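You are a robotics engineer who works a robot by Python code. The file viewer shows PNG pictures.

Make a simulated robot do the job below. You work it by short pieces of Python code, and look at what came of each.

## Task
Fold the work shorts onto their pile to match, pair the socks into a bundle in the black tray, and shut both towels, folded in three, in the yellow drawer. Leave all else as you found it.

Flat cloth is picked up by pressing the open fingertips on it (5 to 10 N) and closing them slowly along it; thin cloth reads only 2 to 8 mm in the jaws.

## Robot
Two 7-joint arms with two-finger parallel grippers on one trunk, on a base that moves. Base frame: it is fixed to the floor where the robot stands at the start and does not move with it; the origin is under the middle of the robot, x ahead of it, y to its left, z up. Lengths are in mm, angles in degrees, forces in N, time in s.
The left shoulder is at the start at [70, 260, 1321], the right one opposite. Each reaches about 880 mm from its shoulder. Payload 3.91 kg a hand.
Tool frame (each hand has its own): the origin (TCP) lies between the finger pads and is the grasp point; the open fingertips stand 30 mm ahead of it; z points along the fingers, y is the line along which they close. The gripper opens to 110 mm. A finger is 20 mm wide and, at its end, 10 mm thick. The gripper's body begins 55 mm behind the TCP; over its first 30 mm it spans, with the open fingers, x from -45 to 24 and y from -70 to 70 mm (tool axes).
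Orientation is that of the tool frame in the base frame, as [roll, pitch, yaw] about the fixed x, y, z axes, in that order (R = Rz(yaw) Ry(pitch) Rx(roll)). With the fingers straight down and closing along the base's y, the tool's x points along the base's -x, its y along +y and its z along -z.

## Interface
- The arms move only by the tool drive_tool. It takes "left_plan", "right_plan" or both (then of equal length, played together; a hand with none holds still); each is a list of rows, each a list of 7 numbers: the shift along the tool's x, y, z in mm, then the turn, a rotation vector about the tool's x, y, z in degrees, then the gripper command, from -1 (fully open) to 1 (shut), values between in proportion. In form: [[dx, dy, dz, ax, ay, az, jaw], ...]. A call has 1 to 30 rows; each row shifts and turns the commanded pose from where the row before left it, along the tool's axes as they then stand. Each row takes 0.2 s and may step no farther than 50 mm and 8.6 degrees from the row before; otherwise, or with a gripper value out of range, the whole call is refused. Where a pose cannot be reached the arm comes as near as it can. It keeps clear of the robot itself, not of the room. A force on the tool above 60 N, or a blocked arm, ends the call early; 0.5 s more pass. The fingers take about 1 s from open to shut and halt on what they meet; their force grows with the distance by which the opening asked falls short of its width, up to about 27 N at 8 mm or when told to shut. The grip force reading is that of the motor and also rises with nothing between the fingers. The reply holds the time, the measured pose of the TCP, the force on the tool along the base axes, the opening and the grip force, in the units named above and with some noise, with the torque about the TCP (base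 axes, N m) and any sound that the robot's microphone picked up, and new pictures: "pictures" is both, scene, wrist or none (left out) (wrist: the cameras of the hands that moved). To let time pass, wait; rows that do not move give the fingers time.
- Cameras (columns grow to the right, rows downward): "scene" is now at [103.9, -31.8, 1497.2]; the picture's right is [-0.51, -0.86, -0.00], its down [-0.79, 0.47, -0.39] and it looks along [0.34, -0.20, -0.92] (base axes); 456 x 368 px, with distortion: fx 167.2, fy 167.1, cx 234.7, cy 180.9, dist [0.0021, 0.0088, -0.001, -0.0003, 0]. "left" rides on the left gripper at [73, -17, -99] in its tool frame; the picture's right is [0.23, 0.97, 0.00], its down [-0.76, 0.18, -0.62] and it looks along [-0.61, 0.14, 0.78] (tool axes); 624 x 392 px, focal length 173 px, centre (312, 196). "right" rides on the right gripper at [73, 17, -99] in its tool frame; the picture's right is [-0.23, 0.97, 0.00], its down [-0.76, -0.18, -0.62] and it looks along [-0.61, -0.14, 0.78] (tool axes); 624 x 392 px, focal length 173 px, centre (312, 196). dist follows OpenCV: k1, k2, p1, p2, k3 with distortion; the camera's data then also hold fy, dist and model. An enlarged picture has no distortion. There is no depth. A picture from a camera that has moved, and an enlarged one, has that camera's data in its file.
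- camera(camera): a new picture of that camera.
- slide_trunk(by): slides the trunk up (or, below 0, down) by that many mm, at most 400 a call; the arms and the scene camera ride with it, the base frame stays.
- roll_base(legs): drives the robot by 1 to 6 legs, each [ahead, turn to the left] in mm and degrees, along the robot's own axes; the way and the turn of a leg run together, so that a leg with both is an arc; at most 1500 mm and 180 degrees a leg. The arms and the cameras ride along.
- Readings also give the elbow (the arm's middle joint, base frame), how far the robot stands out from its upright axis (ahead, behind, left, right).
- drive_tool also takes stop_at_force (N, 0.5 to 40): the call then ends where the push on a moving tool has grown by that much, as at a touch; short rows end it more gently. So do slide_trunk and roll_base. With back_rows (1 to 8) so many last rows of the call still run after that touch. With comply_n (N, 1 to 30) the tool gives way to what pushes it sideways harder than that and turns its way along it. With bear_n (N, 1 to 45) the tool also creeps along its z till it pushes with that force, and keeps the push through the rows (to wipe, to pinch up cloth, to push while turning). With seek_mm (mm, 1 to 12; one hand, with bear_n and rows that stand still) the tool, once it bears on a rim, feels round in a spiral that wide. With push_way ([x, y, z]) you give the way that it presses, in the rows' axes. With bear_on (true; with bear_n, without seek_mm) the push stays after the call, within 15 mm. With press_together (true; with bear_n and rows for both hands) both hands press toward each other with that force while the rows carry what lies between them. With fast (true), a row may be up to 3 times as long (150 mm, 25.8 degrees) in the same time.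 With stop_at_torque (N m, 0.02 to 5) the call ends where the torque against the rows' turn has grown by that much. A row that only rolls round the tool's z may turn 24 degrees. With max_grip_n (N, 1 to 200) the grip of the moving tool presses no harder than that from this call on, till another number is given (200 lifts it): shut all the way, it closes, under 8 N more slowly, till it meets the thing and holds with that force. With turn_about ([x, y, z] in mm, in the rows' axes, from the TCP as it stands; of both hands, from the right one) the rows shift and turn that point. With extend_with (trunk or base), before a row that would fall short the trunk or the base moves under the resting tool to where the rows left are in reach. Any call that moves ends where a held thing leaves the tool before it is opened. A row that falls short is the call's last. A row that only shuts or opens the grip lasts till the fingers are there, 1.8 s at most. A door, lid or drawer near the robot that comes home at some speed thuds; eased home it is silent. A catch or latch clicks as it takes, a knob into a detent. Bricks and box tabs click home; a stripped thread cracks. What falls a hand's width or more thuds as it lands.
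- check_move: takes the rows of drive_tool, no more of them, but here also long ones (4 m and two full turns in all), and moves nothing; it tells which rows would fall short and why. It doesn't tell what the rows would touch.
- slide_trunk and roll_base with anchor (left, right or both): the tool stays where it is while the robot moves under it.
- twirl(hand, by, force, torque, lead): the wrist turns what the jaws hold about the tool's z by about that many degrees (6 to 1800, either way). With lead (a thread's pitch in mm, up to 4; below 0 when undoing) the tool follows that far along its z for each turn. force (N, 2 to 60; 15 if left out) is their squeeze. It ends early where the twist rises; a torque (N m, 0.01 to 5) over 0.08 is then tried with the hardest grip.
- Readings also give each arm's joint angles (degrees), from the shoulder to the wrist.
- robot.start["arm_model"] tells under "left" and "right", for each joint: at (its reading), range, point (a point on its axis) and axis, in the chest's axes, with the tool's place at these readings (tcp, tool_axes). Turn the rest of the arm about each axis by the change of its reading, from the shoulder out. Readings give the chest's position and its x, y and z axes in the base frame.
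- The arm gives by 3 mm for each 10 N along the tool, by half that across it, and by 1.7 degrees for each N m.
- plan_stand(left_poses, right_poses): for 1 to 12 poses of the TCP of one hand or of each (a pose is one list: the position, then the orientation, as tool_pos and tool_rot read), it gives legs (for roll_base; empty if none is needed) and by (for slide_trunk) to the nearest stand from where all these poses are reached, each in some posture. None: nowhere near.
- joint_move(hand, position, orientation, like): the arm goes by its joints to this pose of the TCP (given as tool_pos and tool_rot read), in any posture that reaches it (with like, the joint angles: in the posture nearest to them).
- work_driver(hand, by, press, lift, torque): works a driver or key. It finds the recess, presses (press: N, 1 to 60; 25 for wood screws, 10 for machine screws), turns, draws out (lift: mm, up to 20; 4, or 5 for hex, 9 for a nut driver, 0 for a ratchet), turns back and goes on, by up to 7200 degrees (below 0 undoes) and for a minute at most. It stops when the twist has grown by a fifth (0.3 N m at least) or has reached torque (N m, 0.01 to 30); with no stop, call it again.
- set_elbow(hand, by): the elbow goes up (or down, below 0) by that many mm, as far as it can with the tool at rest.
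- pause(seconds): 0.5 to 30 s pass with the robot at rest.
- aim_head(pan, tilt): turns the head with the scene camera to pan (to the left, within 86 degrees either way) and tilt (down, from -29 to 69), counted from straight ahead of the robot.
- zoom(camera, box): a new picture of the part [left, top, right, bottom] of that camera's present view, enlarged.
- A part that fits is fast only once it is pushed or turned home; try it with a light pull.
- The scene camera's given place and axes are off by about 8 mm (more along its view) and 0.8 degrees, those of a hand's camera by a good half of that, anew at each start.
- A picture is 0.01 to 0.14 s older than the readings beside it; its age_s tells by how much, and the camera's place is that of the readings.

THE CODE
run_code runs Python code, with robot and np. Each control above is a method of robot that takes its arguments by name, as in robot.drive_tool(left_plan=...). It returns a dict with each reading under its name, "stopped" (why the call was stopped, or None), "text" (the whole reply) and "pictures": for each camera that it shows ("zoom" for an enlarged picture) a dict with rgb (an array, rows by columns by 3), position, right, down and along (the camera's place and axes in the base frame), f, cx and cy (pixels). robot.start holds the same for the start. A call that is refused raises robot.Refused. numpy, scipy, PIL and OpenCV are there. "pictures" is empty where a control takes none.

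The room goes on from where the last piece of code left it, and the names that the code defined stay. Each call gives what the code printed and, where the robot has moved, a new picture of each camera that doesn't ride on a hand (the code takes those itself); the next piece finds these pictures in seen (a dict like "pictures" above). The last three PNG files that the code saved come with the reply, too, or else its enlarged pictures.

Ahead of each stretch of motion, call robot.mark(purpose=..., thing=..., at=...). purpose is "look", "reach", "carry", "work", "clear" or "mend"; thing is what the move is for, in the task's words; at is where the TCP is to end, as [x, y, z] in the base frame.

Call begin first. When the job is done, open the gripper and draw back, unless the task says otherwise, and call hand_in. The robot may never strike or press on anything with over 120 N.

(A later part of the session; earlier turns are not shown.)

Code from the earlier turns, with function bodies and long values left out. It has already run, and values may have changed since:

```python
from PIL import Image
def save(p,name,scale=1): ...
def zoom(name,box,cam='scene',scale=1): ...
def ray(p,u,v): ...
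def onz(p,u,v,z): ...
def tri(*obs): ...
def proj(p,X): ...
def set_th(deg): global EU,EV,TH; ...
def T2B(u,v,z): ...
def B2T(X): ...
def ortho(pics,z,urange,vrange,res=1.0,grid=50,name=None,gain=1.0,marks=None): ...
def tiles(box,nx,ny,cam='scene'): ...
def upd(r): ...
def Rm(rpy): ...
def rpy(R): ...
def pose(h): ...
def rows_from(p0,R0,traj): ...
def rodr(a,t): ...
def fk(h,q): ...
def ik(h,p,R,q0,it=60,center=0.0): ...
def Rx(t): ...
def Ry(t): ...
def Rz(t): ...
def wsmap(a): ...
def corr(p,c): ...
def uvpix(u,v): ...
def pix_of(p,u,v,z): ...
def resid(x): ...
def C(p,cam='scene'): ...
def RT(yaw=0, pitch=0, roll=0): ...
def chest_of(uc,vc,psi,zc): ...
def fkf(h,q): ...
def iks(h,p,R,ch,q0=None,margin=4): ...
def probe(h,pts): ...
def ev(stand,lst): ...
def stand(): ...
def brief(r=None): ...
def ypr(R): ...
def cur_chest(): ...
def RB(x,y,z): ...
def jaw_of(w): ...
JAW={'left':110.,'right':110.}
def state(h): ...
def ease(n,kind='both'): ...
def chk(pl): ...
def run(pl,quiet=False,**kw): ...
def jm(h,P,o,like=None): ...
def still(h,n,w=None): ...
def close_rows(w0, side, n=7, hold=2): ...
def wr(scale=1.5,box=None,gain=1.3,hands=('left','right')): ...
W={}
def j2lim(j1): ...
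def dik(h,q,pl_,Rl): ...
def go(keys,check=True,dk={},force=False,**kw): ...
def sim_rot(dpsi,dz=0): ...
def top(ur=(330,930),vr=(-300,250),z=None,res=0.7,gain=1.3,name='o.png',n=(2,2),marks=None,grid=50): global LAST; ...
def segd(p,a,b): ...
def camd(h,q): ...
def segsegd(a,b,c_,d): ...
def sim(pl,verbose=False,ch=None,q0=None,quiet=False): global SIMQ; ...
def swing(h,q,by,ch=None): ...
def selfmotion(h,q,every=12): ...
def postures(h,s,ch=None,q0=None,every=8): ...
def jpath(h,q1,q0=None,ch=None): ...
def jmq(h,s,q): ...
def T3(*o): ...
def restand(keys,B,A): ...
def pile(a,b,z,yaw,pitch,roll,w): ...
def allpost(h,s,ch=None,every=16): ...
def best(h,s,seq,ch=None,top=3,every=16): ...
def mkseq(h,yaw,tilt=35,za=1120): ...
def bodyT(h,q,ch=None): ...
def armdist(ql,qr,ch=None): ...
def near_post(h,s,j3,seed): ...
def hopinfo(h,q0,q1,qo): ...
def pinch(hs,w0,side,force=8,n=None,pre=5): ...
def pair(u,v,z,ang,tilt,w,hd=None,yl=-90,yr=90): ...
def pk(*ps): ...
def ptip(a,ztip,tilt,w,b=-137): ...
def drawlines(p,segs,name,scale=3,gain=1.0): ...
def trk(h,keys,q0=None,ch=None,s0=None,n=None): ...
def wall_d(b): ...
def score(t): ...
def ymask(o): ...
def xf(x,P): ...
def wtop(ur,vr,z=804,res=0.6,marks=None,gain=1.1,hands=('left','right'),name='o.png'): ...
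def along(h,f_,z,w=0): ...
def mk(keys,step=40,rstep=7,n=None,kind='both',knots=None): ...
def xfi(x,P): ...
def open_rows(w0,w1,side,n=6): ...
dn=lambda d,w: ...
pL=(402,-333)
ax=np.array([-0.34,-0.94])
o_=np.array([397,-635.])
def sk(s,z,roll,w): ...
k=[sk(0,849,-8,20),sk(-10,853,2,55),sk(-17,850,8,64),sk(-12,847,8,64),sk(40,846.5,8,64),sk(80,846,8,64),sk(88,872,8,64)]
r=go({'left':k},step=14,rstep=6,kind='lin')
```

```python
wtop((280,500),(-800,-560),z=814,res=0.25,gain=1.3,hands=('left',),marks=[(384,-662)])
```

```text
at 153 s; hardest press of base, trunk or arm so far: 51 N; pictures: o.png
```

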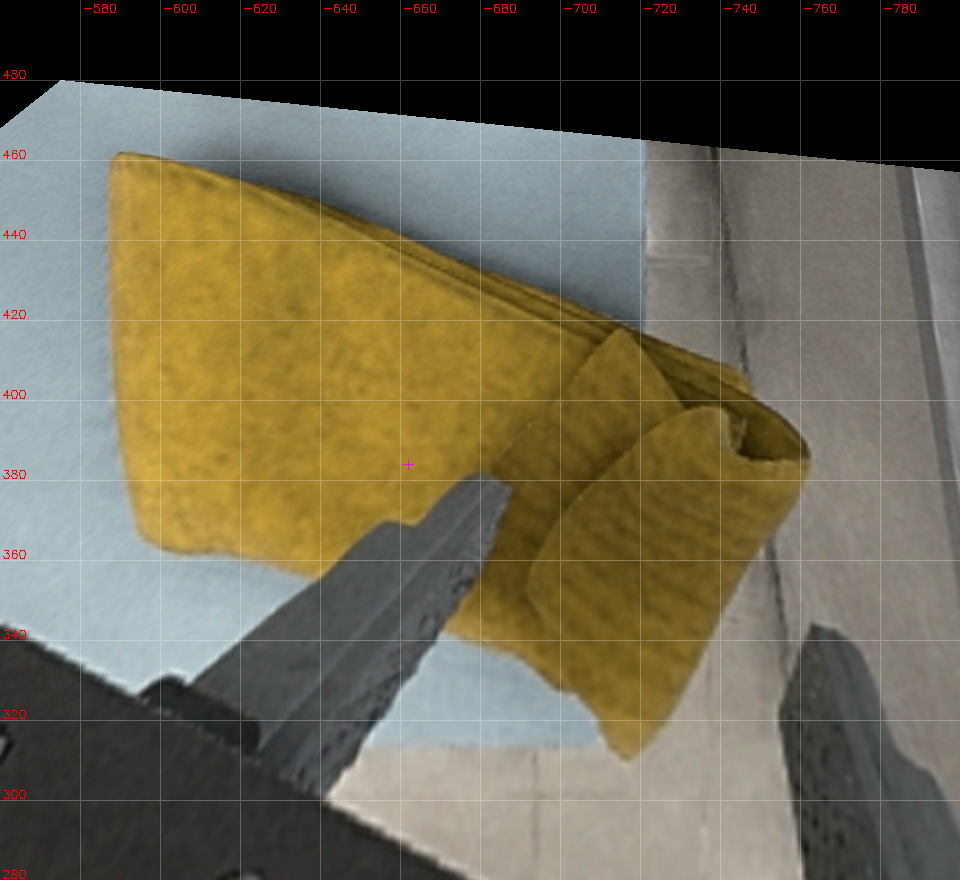

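```python
robot.mark(purpose="mend",thing="socks: back from the table's edge, cuffs out flat",at=T2B(425,-575,840).tolist())
r=go({'left':[(383,-675,874,160,0,2,15),(392,-655,862,160,0,0,0),(392,-655,848,160,0,0,0)]},step=16,n=7)
if r and not r['stopped']:
    pl_=mk({'left':[(437,-535,848,160,0,0,0)]},step=16)
    if chk(pl_) and sim(pl_):
        r=run({'left_plan':still('left',7)+pl_['left_plan']},bear_n=4)
        wr(1.6,[150,30,474,260],gain=1.3,hands=('left',))
```

```text
7 rows: every row is in reach
  sim left chest margin 12.9 cam 179 err 0 qmin [65, -7, -119, 60, -57, -13, 24] qmax [67, -3, -117, 68, -52, -12, 28] elbow zmin 1250 vmin -543
  arm-arm axis distance 223
t 155.0 stand (np.float64(175.5), np.float64(-257.5), np.float64(-64.2), 1424.1)
  left T [ 392.1 -654.9  847.7] ypr [1.601e+02 1.000e-01 1.000e-01] F [-0.3, 0.5, 0.3] w 0.0 g 21.5 q [65, -4, -120, 65, -55, -12, 26] elb [ 537. -531. 1251.]
  right T [ 150.4 -668.5  924.6] ypr [ 1.211e+02 -1.000e-01  2.000e-01] F [0.2, -0.1, 0.0] w 50.1 g 0.0 q [68, 29, -114, 112, -65, -31, -14] elb [ -32. -788. 1283.]
9 rows: every row is in reach
  sim left chest margin 16.6 cam 170 err 0 qmin [64, -3, -123, 66, -55, -27, 27] qmax [65, 11, -120, 93, -53, -12, 34] elbow zmin 1245 vmin -530
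  arm-arm axis distance 244
t 158.8 stand (np.float64(175.5), np.float64(-257.5), np.float64(-64.2), 1424.1)
  left T [ 435.8 -535.2  838.4] ypr [1.6e+02 1.0e-01 3.0e-01] F [-0.5, -1.0, 3.3] w 0.0 g 21.0 q [63, 12, -122, 91, -52, -28, 32] elb [ 628. -479. 1236.]
  right T [ 150.1 -668.5  924.5] ypr [ 1.211e+02 -1.000e-01  2.000e-01] F [0.2, -0.2, 0.0] w 50.1 g 0.2 q [68, 29, -114, 112, -65, -31, -14] elb [ -32. -788. 1283.]
at 159 s; hardest press of base, trunk or arm so far: 51 N; pictures: scene, w.png
```

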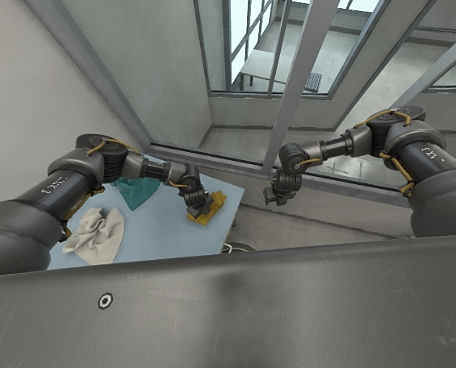

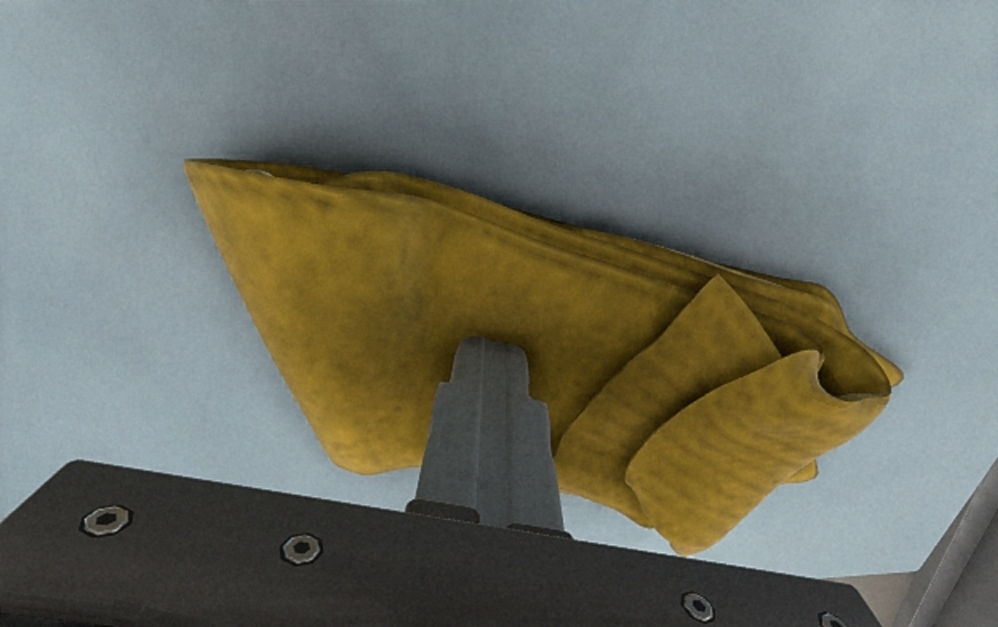

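```python
def keep_finger(h,side,ws,rolls,dz=0):
    p,R=pose(h); s=state(h); F=p+R@np.array([0,side*(JAW[h]/2+5),30]); F[2]+=dz; out=[]
    for w,rl in zip(ws,rolls):
        Q=RT(s[3],s[4],rl); t=B2T(F-Q@np.array([0,side*(w/2+5),30])); out.append((t[0],t[1],t[2],s[3],s[4],rl,w))
    return out
k=keep_finger('left',-1,[20,65,110,110],[3,3,3,3])
pl_=mk({'left':k},step=6,n=13,kind='lin',knots=[0,2.2,7,11.5,13])
if chk(pl_) and sim(pl_):
    r=run(pl_); wr(1.6,[130,30,494,260],gain=1.3,hands=('left',))
```

```text
13 rows: every row is in reach
  sim left chest margin 26.8 cam 168 err 0 qmin [63, 7, -122, 84, -51, -29, 29] qmax [63, 12, -120, 92, -50, -24, 31] elbow zmin 1237 vmin -497
  arm-arm axis distance 282
t 162.7 stand (np.float64(175.5), np.float64(-257.5), np.float64(-64.2), 1424.1)
  left T [ 419.  -583.9  841.3] ypr [159.7   0.2   2.4] F [-0.7, 1.2, 3.9] w 108.6 g 0.0 q [63, 8, -120, 84, -52, -24, 29] elb [ 604. -496. 1239.]
  right T [ 150.2 -668.2  924.7] ypr [ 1.211e+02 -1.000e-01  2.000e-01] F [0.2, -0.2, 0.1] w 50.1 g 0.0 q [68, 29, -114, 112, -65, -31, -14] elb [ -32. -788. 1283.]
at 163 s; hardest press of base, trunk or arm so far: 51 N; pictures: scene, w.png
```

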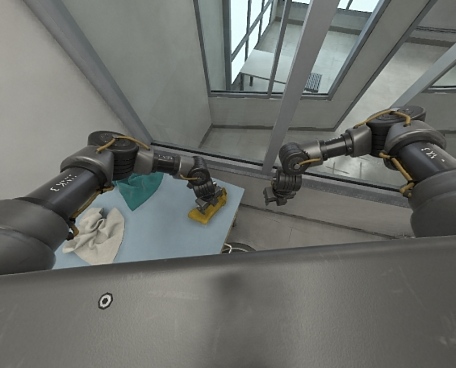

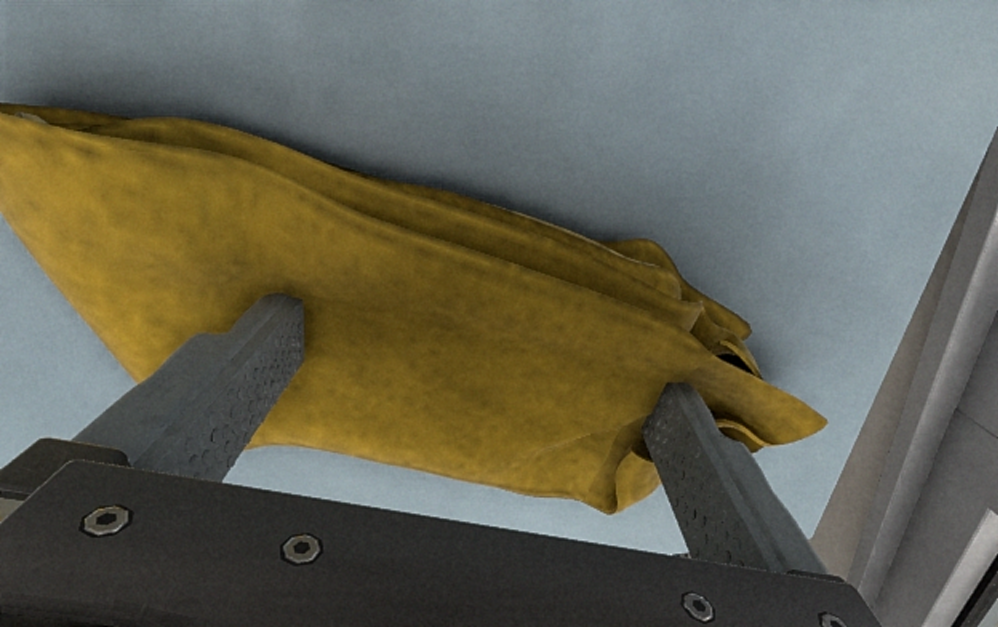

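```python
s=state('left')
r=go({'left':[(s[0]-2,s[1]-5,858,160,0,6,110),(s[0]+2,s[1]+6,890,160,0,0,80)]},step=16,n=5)
wr(1.6,[170,50,454,250],gain=1.3,hands=('left',)); Image.open('w.png').save('w1.png')
wtop((320,540),(-740,-440),z=812,res=0.3,gain=1.3,hands=('left',),name='o2.png')
top(ur=(320,540),vr=(-740,-440),res=0.3,gain=1.2,z=812,n=(1,1),grid=20);
```

```text
5 rows: every row is in reach
  sim left chest margin 28.0 cam 169 err 0 qmin [64, 8, -119, 86, -60, -27, 29] qmax [68, 10, -117, 92, -51, -23, 37] elbow zmin 1243 vmin -507
  arm-arm axis distance 281
t 164.2 stand (np.float64(175.5), np.float64(-257.5), np.float64(-64.2), 1424.3)
  left T [ 420.7 -579.1  888.8] ypr [160.2  -0.3   0.4] F [-0.5, 0.2, 0.0] w 79.8 g 0.0 q [68, 8, -118, 92, -60, -23, 37] elb [ 614. -508. 1271.]
  right T [ 150.3 -668.4  924.6] ypr [ 1.211e+02 -1.000e-01  2.000e-01] F [0.1, -0.2, 0.0] w 50.1 g 0.0 q [68, 29, -114, 112, -65, -31, -14] elb [ -32. -788. 1283.]
at 164 s; hardest press of base, trunk or arm so far: 51 N; pictures: scene, w1.png, o2.png, o.png
```

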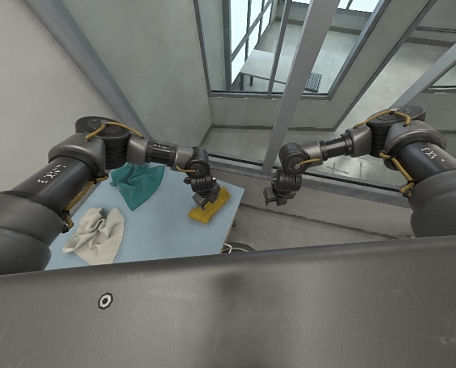

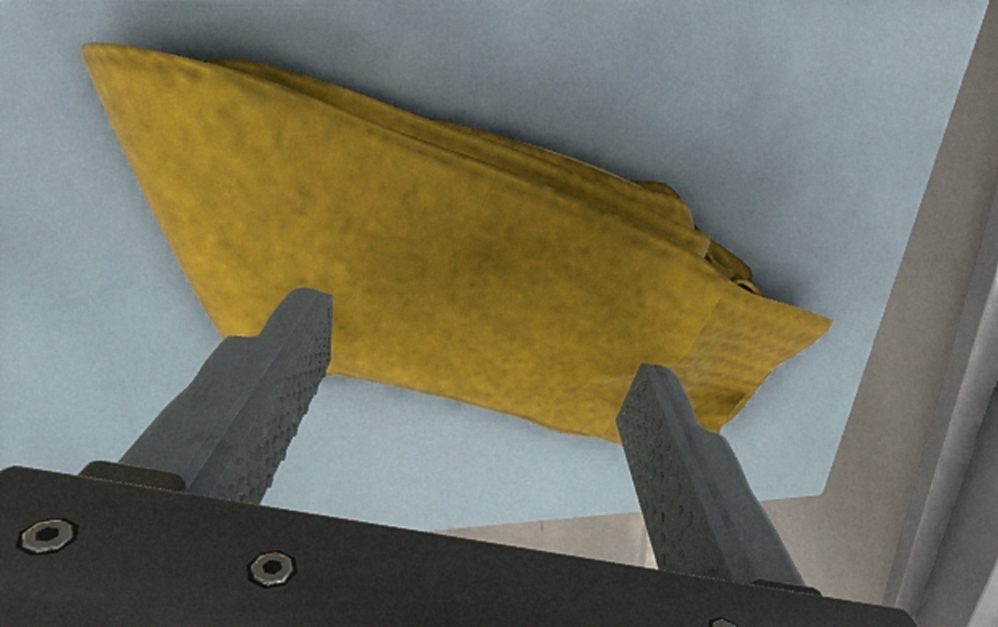

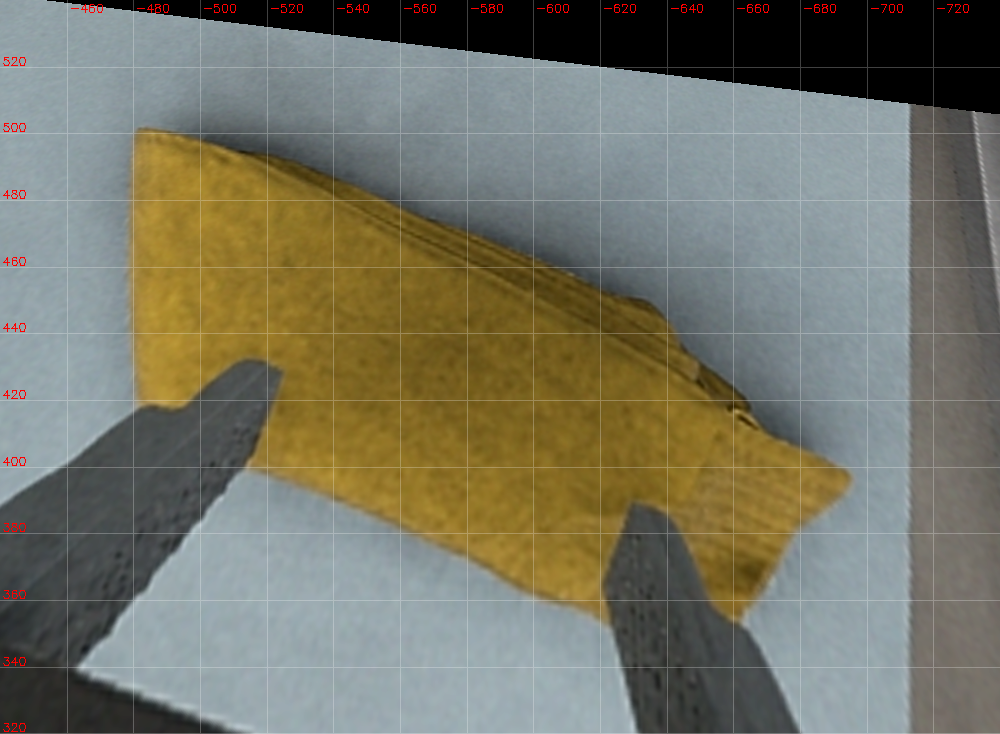

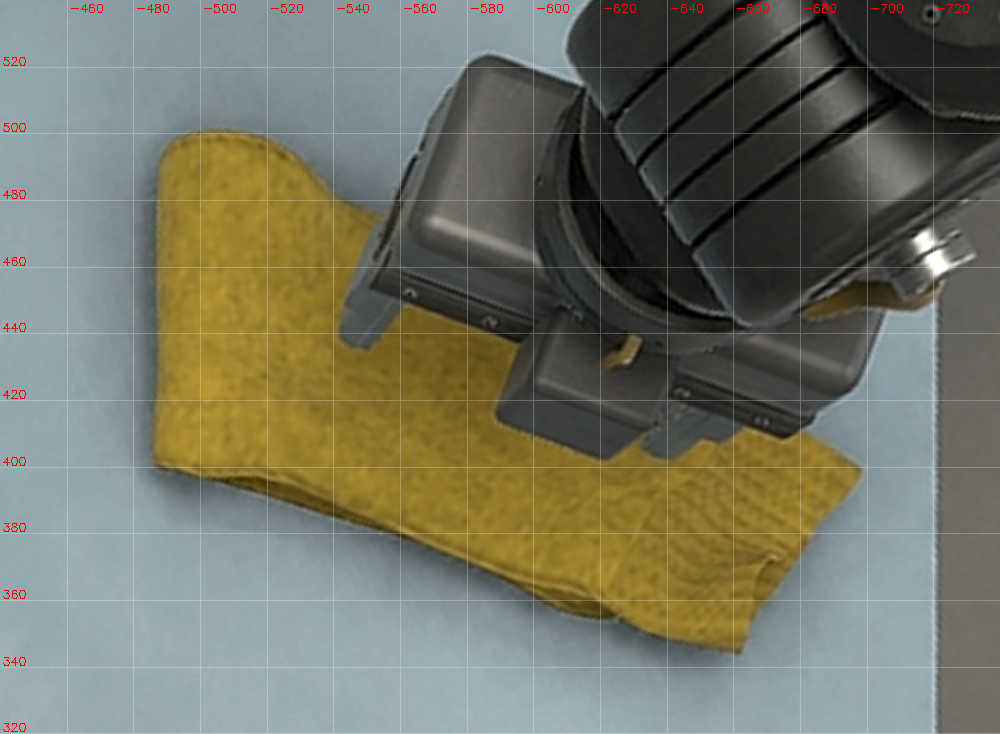

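```python
robot.mark(purpose="reach",thing="socks: second fold line",at=T2B(417,-580,838).tolist())
r=go({'left':[(417,-580,870,159,0,0,66),(417,-580,846,159,0,0,66)]},step=14,n=4)
if r and not r['stopped']:
    r=pinch(('left',),66,0,force=9,pre=4)
    wr(1.6,[190,50,434,250],gain=1.3,hands=('left',))
```

```text
4 rows: every row is in reach
  sim left chest margin 25.6 cam 173 err 0 qmin [64, 6, -120, 83, -59, -23, 30] qmax [67, 7, -118, 90, -55, -22, 36] elbow zmin 1244 vmin -508
  arm-arm axis distance 280
t 165.4 stand (np.float64(175.5), np.float64(-257.5), np.float64(-64.2), 1424.3)
  left T [ 416.8 -580.1  845.7] ypr [ 1.59e+02  2.00e-01 -1.00e-01] F [-0.4, 0.4, 0.2] w 65.7 g 0.0 q [64, 6, -120, 83, -55, -22, 30] elb [ 597. -501. 1243.]
  right T [ 150.3 -668.5  924.6] ypr [ 1.211e+02 -1.000e-01  2.000e-01] F [0.0, -0.2, 0.1] w 50.1 g 0.0 q [68, 29, -114, 112, -65, -31, -14] elb [ -32. -788. 1283.]
  * left_mean force [-0.59, -0.38, 7.19]
  * right_mean force [0.03, -0.17, 0.04]
t 169.8 stand (np.float64(175.5), np.float64(-257.5), np.float64(-64.2), 1424.3)
  left T [ 415.8 -580.   838.7] ypr [159.1  -0.    0. ] F [-0.2, -0.8, 8.7] w 10.5 g 26.0 q [63, 6, -120, 82, -54, -22, 29] elb [ 595. -500. 1237.]
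  right T [ 150.  -668.3  924.7] ypr [ 1.211e+02 -1.000e-01  2.000e-01] F [0.1, -0.1, 0.0] w 50.1 g 0.1 q [68, 29, -114, 112, -65, -31, -14] elb [ -32. -788. 1283.]
at 170 s; hardest press of base, trunk or arm so far: 51 N; pictures: scene, w.png
```

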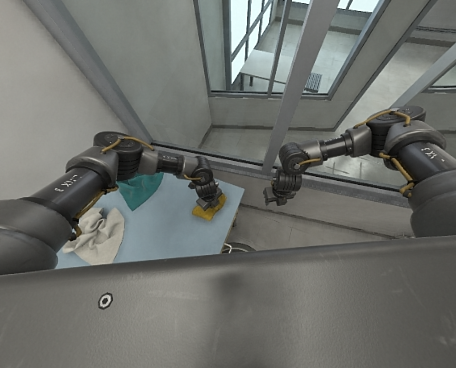

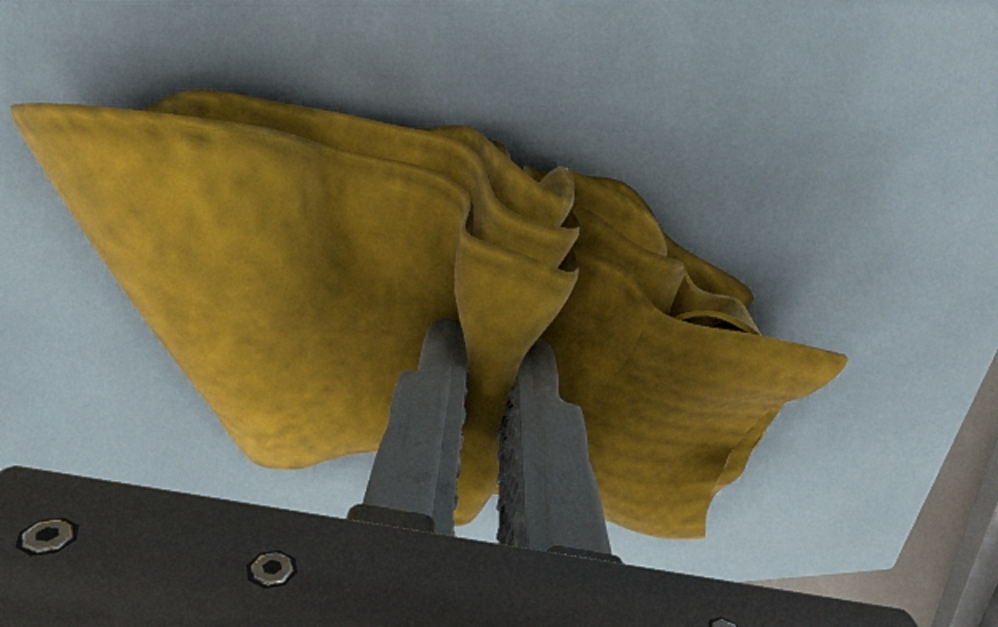

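```python
robot.mark(purpose="carry",thing="sock bundle to the black tray",at=T2B(850,480,850).tolist())
A_=stand(); B3=(50,300,-80,A_[3])
out=[(417,-579,900,159,0,0,0),(450,-545,975,163,0,0,0),(560,-430,1000,180,0,0,0)]
tray=[(840,400,1000,180,0,0,0),(850,400,915,180,0,0,0),(850,500,850,180,0,25,0),(850,545,850,180,0,25,30)]
print(trk('left',out+restand([(700,200,1000,172,0,0,0)]+tray,B3,A_)))
r=go({'left':out[:2]},step=22)
wr(1.6,[190,50,434,250],gain=1.3,hands=('left',)); p=zoom('hang',[165,160,245,235],scale=2)
```

```text
(25.9, 169, 57, 2, 32, [-35, 53, -26, 8, -1, 65, -43])
8 rows: every row is in reach
  sim left chest margin 25.8 cam 173 err 0 qmin [64, 6, -119, 84, -69, -23, 30] qmax [76, 16, -113, 112, -55, -22, 52] elbow zmin 1243 vmin -511
  arm-arm axis distance 279
t 171.8 stand (np.float64(175.5), np.float64(-257.5), np.float64(-64.2), 1424.9)
  left T [ 451.6 -545.7  971.7] ypr [ 1.628e+02  3.000e-01 -1.000e-01] F [-0.3, 0.1, -0.4] w 10.2 g 26.2 q [76, 16, -114, 111, -69, -22, 51] elb [ 665. -495. 1323.]
  right T [ 150.3 -668.4  924.6] ypr [ 1.211e+02 -1.000e-01  2.000e-01] F [0.1, -0.1, 0.1] w 50.1 g 0.0 q [68, 29, -114, 112, -65, -31, -15] elb [ -32. -787. 1284.]
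at 173 s; hardest press of base, trunk or arm so far: 51 N; pictures: scene, w.png, hang.png
```

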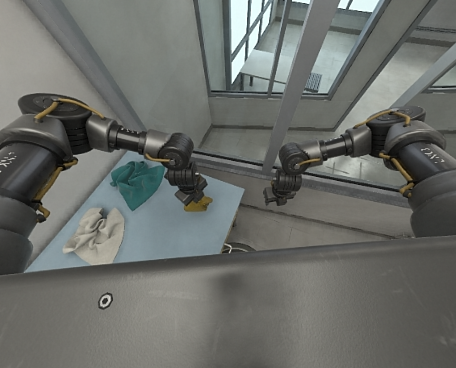

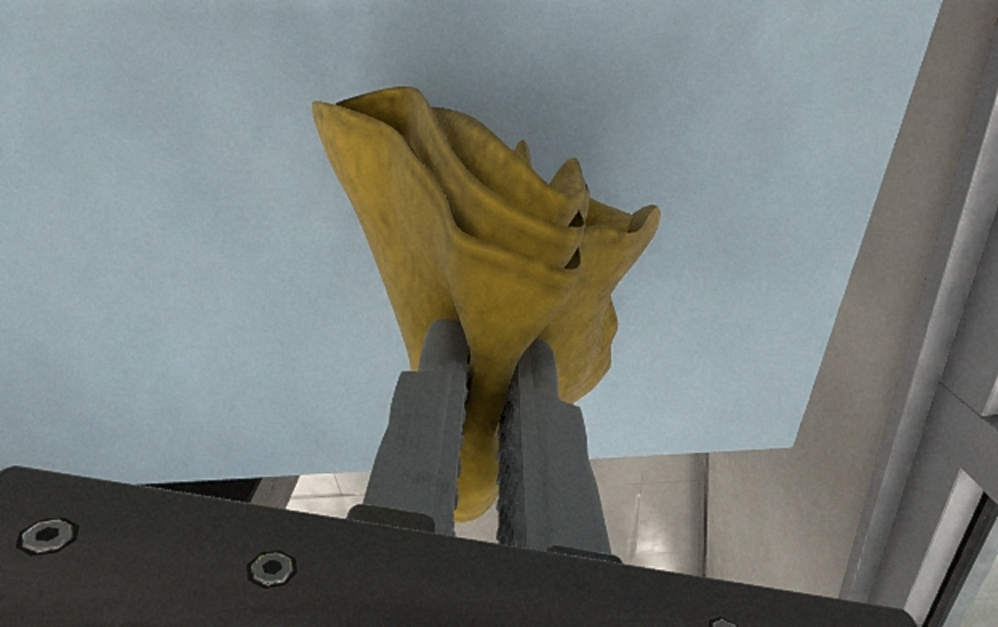

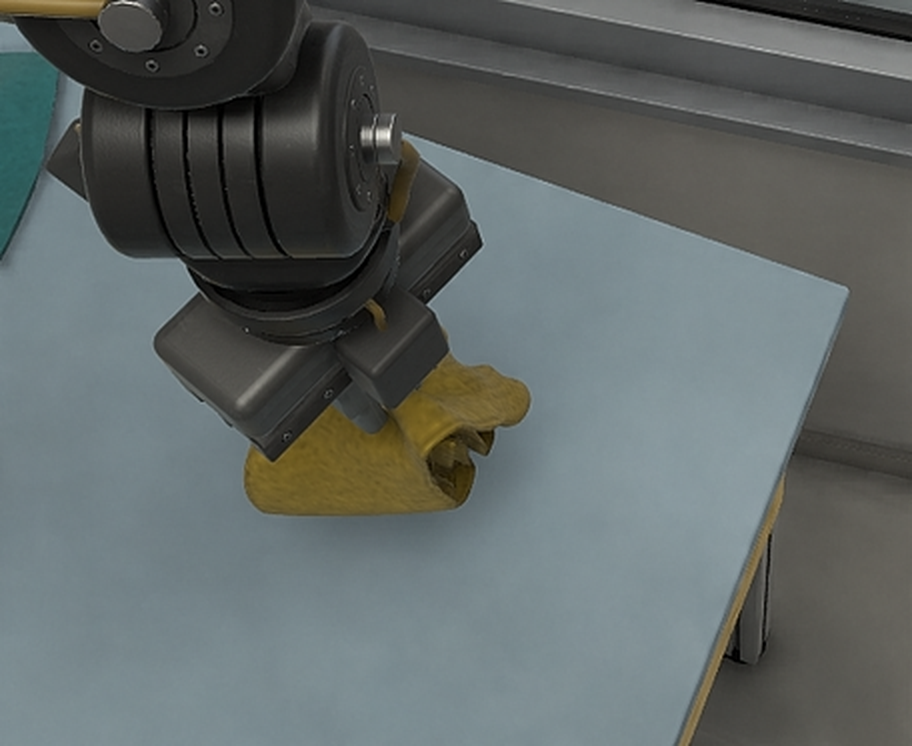

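```python
B3=(119,429,-87,A_[3])
out=[(600,-400,1005,178,0,0,0),(740,-215,1010,195,0,0,0)]
tray=[(780,340,1000,178,0,15,0),(850,420,935,180,0,30,0),(850,480,880,180,0,33,0),(850,520,850,180,0,35,0),(850,560,850,180,0,30,30),(850,540,930,180,0,10,30)]
for i in (0,2,4,6): print(i,trk('left',out+restand(tray[:i],B3,A_)))
r=go({'left':out},step=40)
```

```text
0 (43.7, 169, 0, 11, 200, [78, 96, -119, 125, -53, -21, 10])
2 (43.7, 169, 0, 2, 120, [108, 130, -146, 72, -28, 25, -51])
4 (43.7, 169, 23, 2, 120, [133, 136, -146, 29, -55, 38, -94])
6 (43.7, 169, 29, 2, 120, [122, 141, -116, 57, -72, -8, -84])
12 rows: every row is in reach
  sim left chest margin 39.6 cam 169 err 0 qmin [76, 18, -119, 114, -69, -30, 10] qmax [79, 96, -114, 133, -53, -21, 54] elbow zmin 1325 vmin -487
  arm-arm axis distance 338
t 175.7 stand (np.float64(175.5), np.float64(-257.5), np.float64(-64.2), 1423.6)
  left T [ 739.7 -214.1 1010.4] ypr [-165.    -0.3    0. ] F [-0.5, 0.4, -0.4] w 10.2 g 25.8 q [74, 96, -116, 125, -53, -21, 10] elb [ 773.  -26. 1415.]
  right T [ 150.3 -668.2  924.6] ypr [ 1.211e+02 -1.000e-01  2.000e-01] F [0.0, -0.1, 0.2] w 50.1 g 0.1 q [68, 29, -114, 112, -65, -31, -14] elb [ -32. -788. 1283.]
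at 176 s; hardest press of base, trunk or arm so far: 51 N; pictures: scene
```

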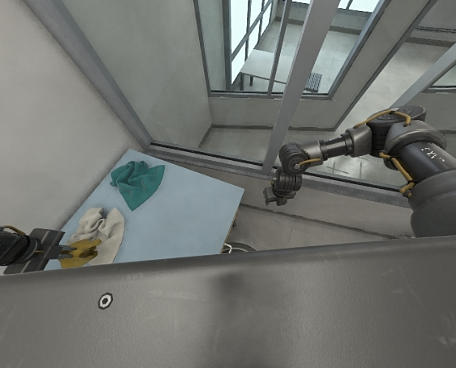

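```python
for B3 in ((127,280,-55,A_[3]),(127,280,-45,A_[3]),(125,320,-55,A_[3])):
    print(B3,trk('left',restand(tray[1:],B3,A_)))
```

```text
(127, 280, -55, 1424.3) (34.5, 160, 253, 2, -1, [14, 26, 91, 70, -26, -103, 170])
(127, 280, -45, 1424.3) (56.0, 182, 148, 2, -76, [34, 51, 55, 4, -16, -73, 170])
(125, 320, -55, 1424.3) (30.8, 162, 256, 2, 3, [15, 23, 85, 74, -21, -104, 170])
at 176 s; hardest press of base, trunk or arm so far: 51 N; pictures: none, as the robot has not moved
```

```python
_trk=trk
def trk(h,keys,q0=None,ch=None,s0=None,n=None):
    s0=np.array(state(h) if s0 is None else s0,float); keys=np.array(keys,float); s0[3]+=360*np.round((keys[0,3]-s0[3])/360)
    return _trk(h,keys,q0=q0,ch=ch,s0=s0,n=n)
def trkB(h,keys,B,q0=None):
    return trk(h,keys,ch=chest_of(*B),s0=restand([state(h)],stand(),B)[0],q0=q0)
for B3 in ((127,280,-55,A_[3]),(127,280,-45,A_[3]),(125,320,-55,A_[3]),(130,240,-45,A_[3])):
    print(B3,restand([state('left')],stand(),B3)[0].round(),trkB('left',tray[1:],B3))
```

```text
(127, 280, -55, 1424.3) [ 677.  413. 1011. -156.   -0.    0.    0.] (64.8, 176, 43, 2, 60, [13, 64, -146, 4, 69, 37, 42])
(127, 280, -45, 1424.3) [ 646.  507. 1011. -146.   -0.    0.    0.] (69.6, 175, 0, 4, 92, [80, 76, -143, 69, -20, 22, -38])
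(125, 320, -55, 1424.3) [ 675.  453. 1011. -156.   -0.    0.    0.] (68.2, 175, 0, 2, 92, [78, 86, -145, 74, -16, 19, -35])
(130, 240, -45, 1424.3) [ 649.  467. 1011. -146.   -0.    0.    0.] (64.3, 176, 25, 2, 72, [38, 60, -30, 4, -75, -3, -116])
at 176 s; hardest press of base, trunk or arm so far: 51 N; pictures: none, as the robot has not moved
```

```python
r=upd(robot.roll_base(legs=[[-100,-23],[-475,0],[0,40]])); brief(r)
r=upd(robot.aim_head(pan=55,tilt=55))
W['left']=robot.camera(camera='left')['pictures']['left']; save(W['left'],'w.png',2)
top(ur=(300,1050),vr=(250,800),res=0.7,gain=1.5,z=805);
```

```text
t 188.3 stand (np.float64(125.4), np.float64(311.4), np.float64(-47.5), 1423.6)
  left T [ 654.6  513.2 1011.4] ypr [-1.484e+02 -4.000e-01 -1.000e-01] F [-0.3, 0.0, -0.2] w 9.9 g 26.1 q [74, 96, -116, 125, -53, -21, 11] elb [ 633.  704. 1415.]
  right T [219.9 -90.5 924.5] ypr [ 1.378e+02 -1.000e-01  2.000e-01] F [0.0, -0.3, 0.1] w 50.1 g 0.1 q [68, 29, -114, 112, -65, -30, -14] elb [  80. -257. 1283.]
at 191 s; hardest press of base, trunk or arm so far: 51 N; pictures: scene, w.png, o.png
```

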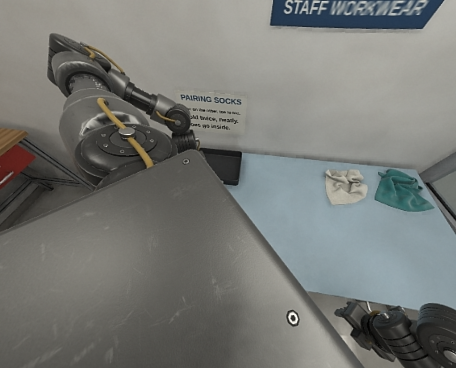

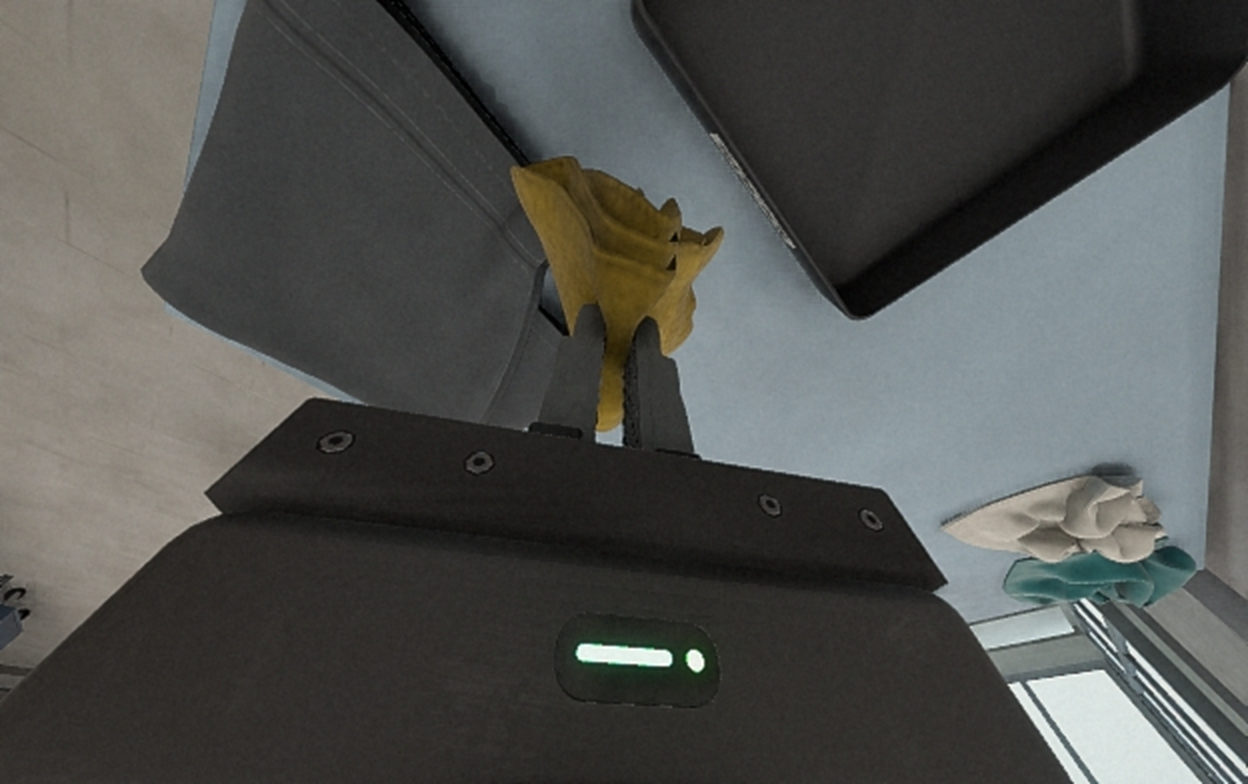

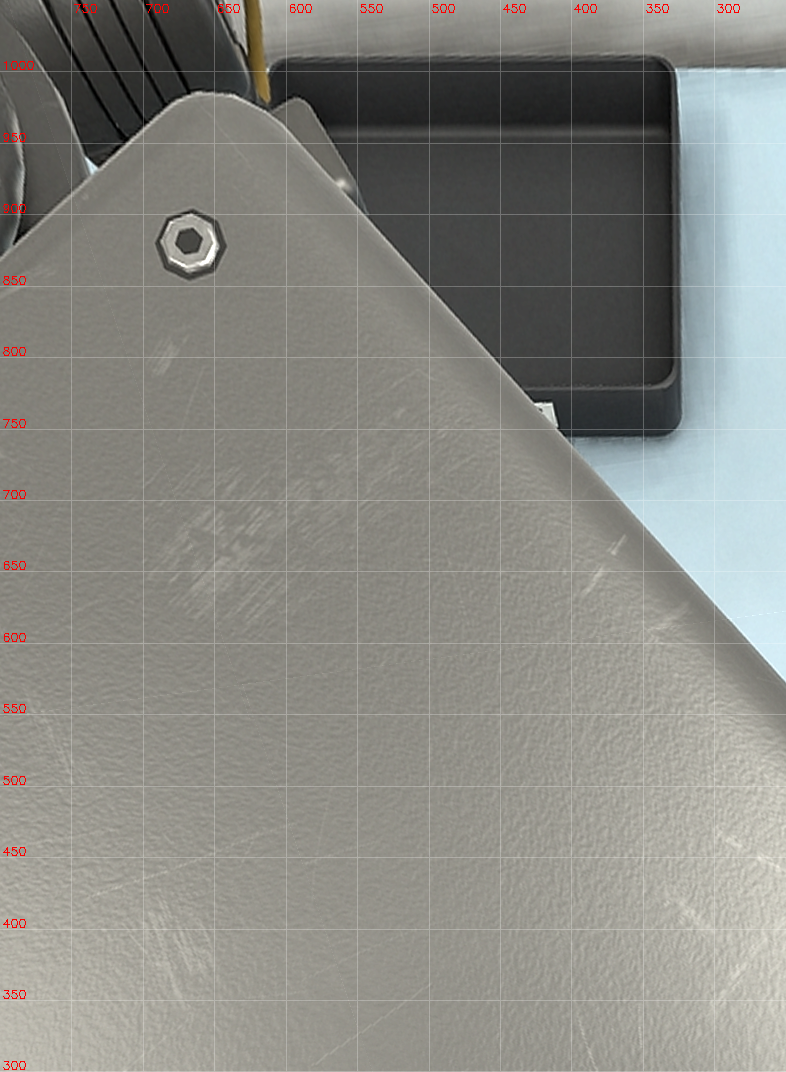

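```python
def tk(v,z,roll,w=0,u=845): t=np.radians(roll); return (u,v+30*np.sin(t),z+30*np.cos(t),180,0,roll,w)
k1=[(770,460,1010,195,0,8,0),tk(402,965,20),tk(398,905,25)]
k2=[tk(408,882,25),tk(442,857,25),tk(470,835,26),tk(482,826,27)]
pl_=mk({'left':k1+k2+[tk(490,832,27,35),tk(510,860,22,40),tk(500,930,10,40)]},step=25); a=chk(pl_); b=sim(pl_)
if a and b:
    r=go({'left':k1},step=30,check=False); wr(1.6,[130,20,494,270],gain=1.5,hands=('left',))
```

```text
26 rows: every row is in reach
  sim left chest margin 84.3 cam 172 err 0 qmin [41, 68, -120, 55, -54, -21, -41] qmax [78, 96, -112, 124, 5, 34, 10] elbow zmin 1290 vmin 590
  arm-arm axis distance 744
t 194.6 stand (np.float64(125.4), np.float64(311.4), np.float64(-47.5), 1423.2)
  left T [845.5 411.2 932.9] ypr [-179.9   -0.2   25. ] F [-0.2, -0.4, 0.1] w 9.6 g 24.4 q [63, 75, -115, 77, -18, 18, -34] elb [ 701.  600. 1356.]
  right T [219.9 -89.9 924.8] ypr [ 1.377e+02 -1.000e-01  2.000e-01] F [0.1, -0.2, 0.1] w 50.1 g 0.1 q [68, 29, -114, 112, -65, -30, -14] elb [  79. -257. 1283.]
at 195 s; hardest press of base, trunk or arm so far: 51 N; pictures: scene, w.png
```

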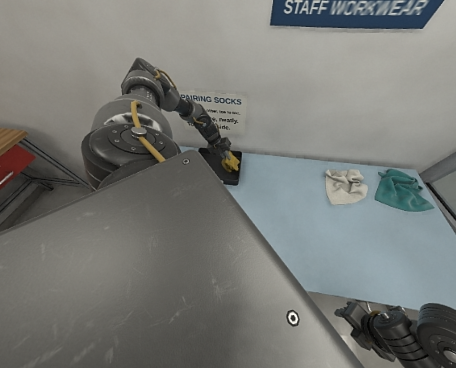

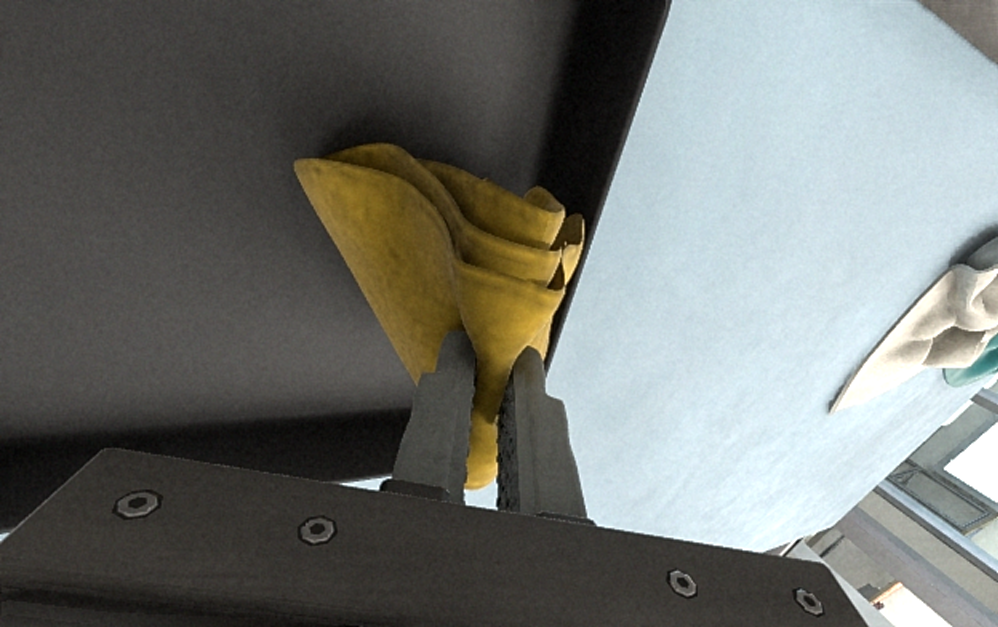

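```python
r=go({'left':[tk(404,886,25),tk(425,872,25),tk(452,853,25),tk(474,835,26),tk(484,826,27)]},step=13,dk=dict(stop_at_force=6))
wr(1.6,[130,20,494,270],gain=1.5,hands=('left',)); p=zoom('z',[195,135,255,195],scale=2)
```

```text
11 rows: every row is in reach
  sim left chest margin 84.1 cam 192 err 0 qmin [40, 68, -116, 54, -17, 19, -33] qmax [62, 75, -113, 76, 5, 33, -29] elbow zmin 1288 vmin 590
  arm-arm axis distance 801
t 200.0 stand (np.float64(125.4), np.float64(311.4), np.float64(-47.5), 1423.3)
  left T [845.4 497.5 853.5] ypr [179.9   0.3  27. ] F [-0.3, -0.9, 2.0] w 9.9 g 25.1 q [40, 68, -111, 53, 4, 34, -30] elb [ 683.  592. 1287.]
  right T [219.7 -90.  924.8] ypr [ 1.377e+02 -1.000e-01  2.000e-01] F [0.1, -0.2, 0.0] w 50.1 g 0.0 q [68, 29, -114, 112, -65, -30, -14] elb [  79. -257. 1283.]
at 200 s; hardest press of base, trunk or arm so far: 51 N; pictures: scene, w.png, z.png
```

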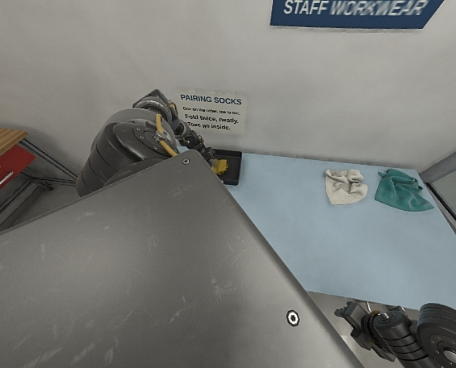

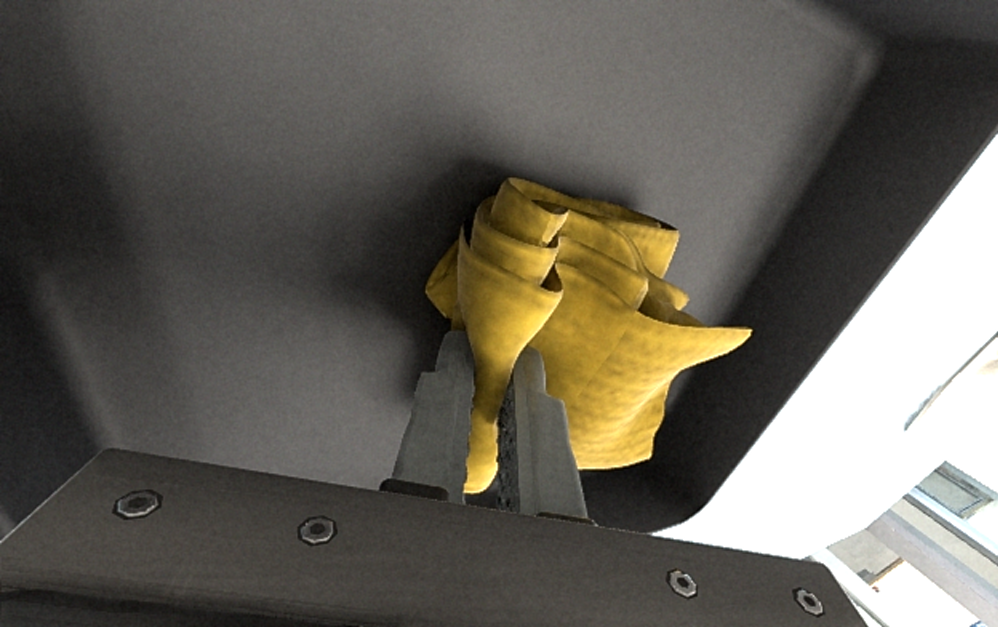

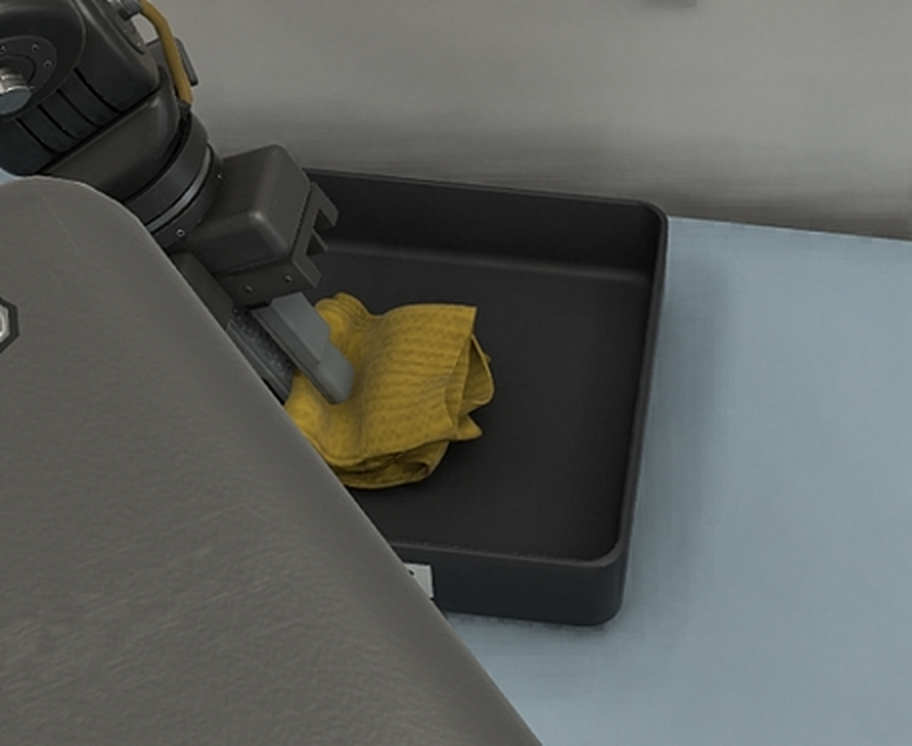

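```python
robot.mark(purpose="clear",thing="sock bundle in the black tray",at=T2B(835,490,960).tolist())
r=go({'left':[tk(482,831,27,22),tk(480,838,26,44),tk(498,846,22,48),tk(508,872,16,48),tk(490,925,6,48,u=838)]},step=12,kind='out')
wr(1.6,[170,50,454,250],gain=1.5,hands=('left',)); p=zoom('z',[200,145,245,190],scale=2)
```

```text
11 rows: every row is in reach
  sim left chest margin 85.7 cam 188 err 0 qmin [42, 70, -119, 56, -41, 7, -40] qmax [72, 80, -112, 81, 2, 32, -31] elbow zmin 1297 vmin 595
  arm-arm axis distance 847
t 202.7 stand (np.float64(125.4), np.float64(311.4), np.float64(-47.5), 1424.3)
  left T [837.6 493.2 954.5] ypr [179.8  -0.2   6.1] F [-0.4, 0.0, 0.1] w 48.3 g 0.0 q [73, 80, -118, 81, -40, 7, -39] elb [ 695.  618. 1383.]
  right T [219.9 -89.8 924.7] ypr [ 1.377e+02 -1.000e-01  2.000e-01] F [0.0, -0.1, 0.1] w 50.1 g 0.1 q [68, 29, -114, 112, -65, -31, -15] elb [  79. -257. 1283.]
at 203 s; hardest press of base, trunk or arm so far: 51 N; pictures: scene, w.png, z.png
```

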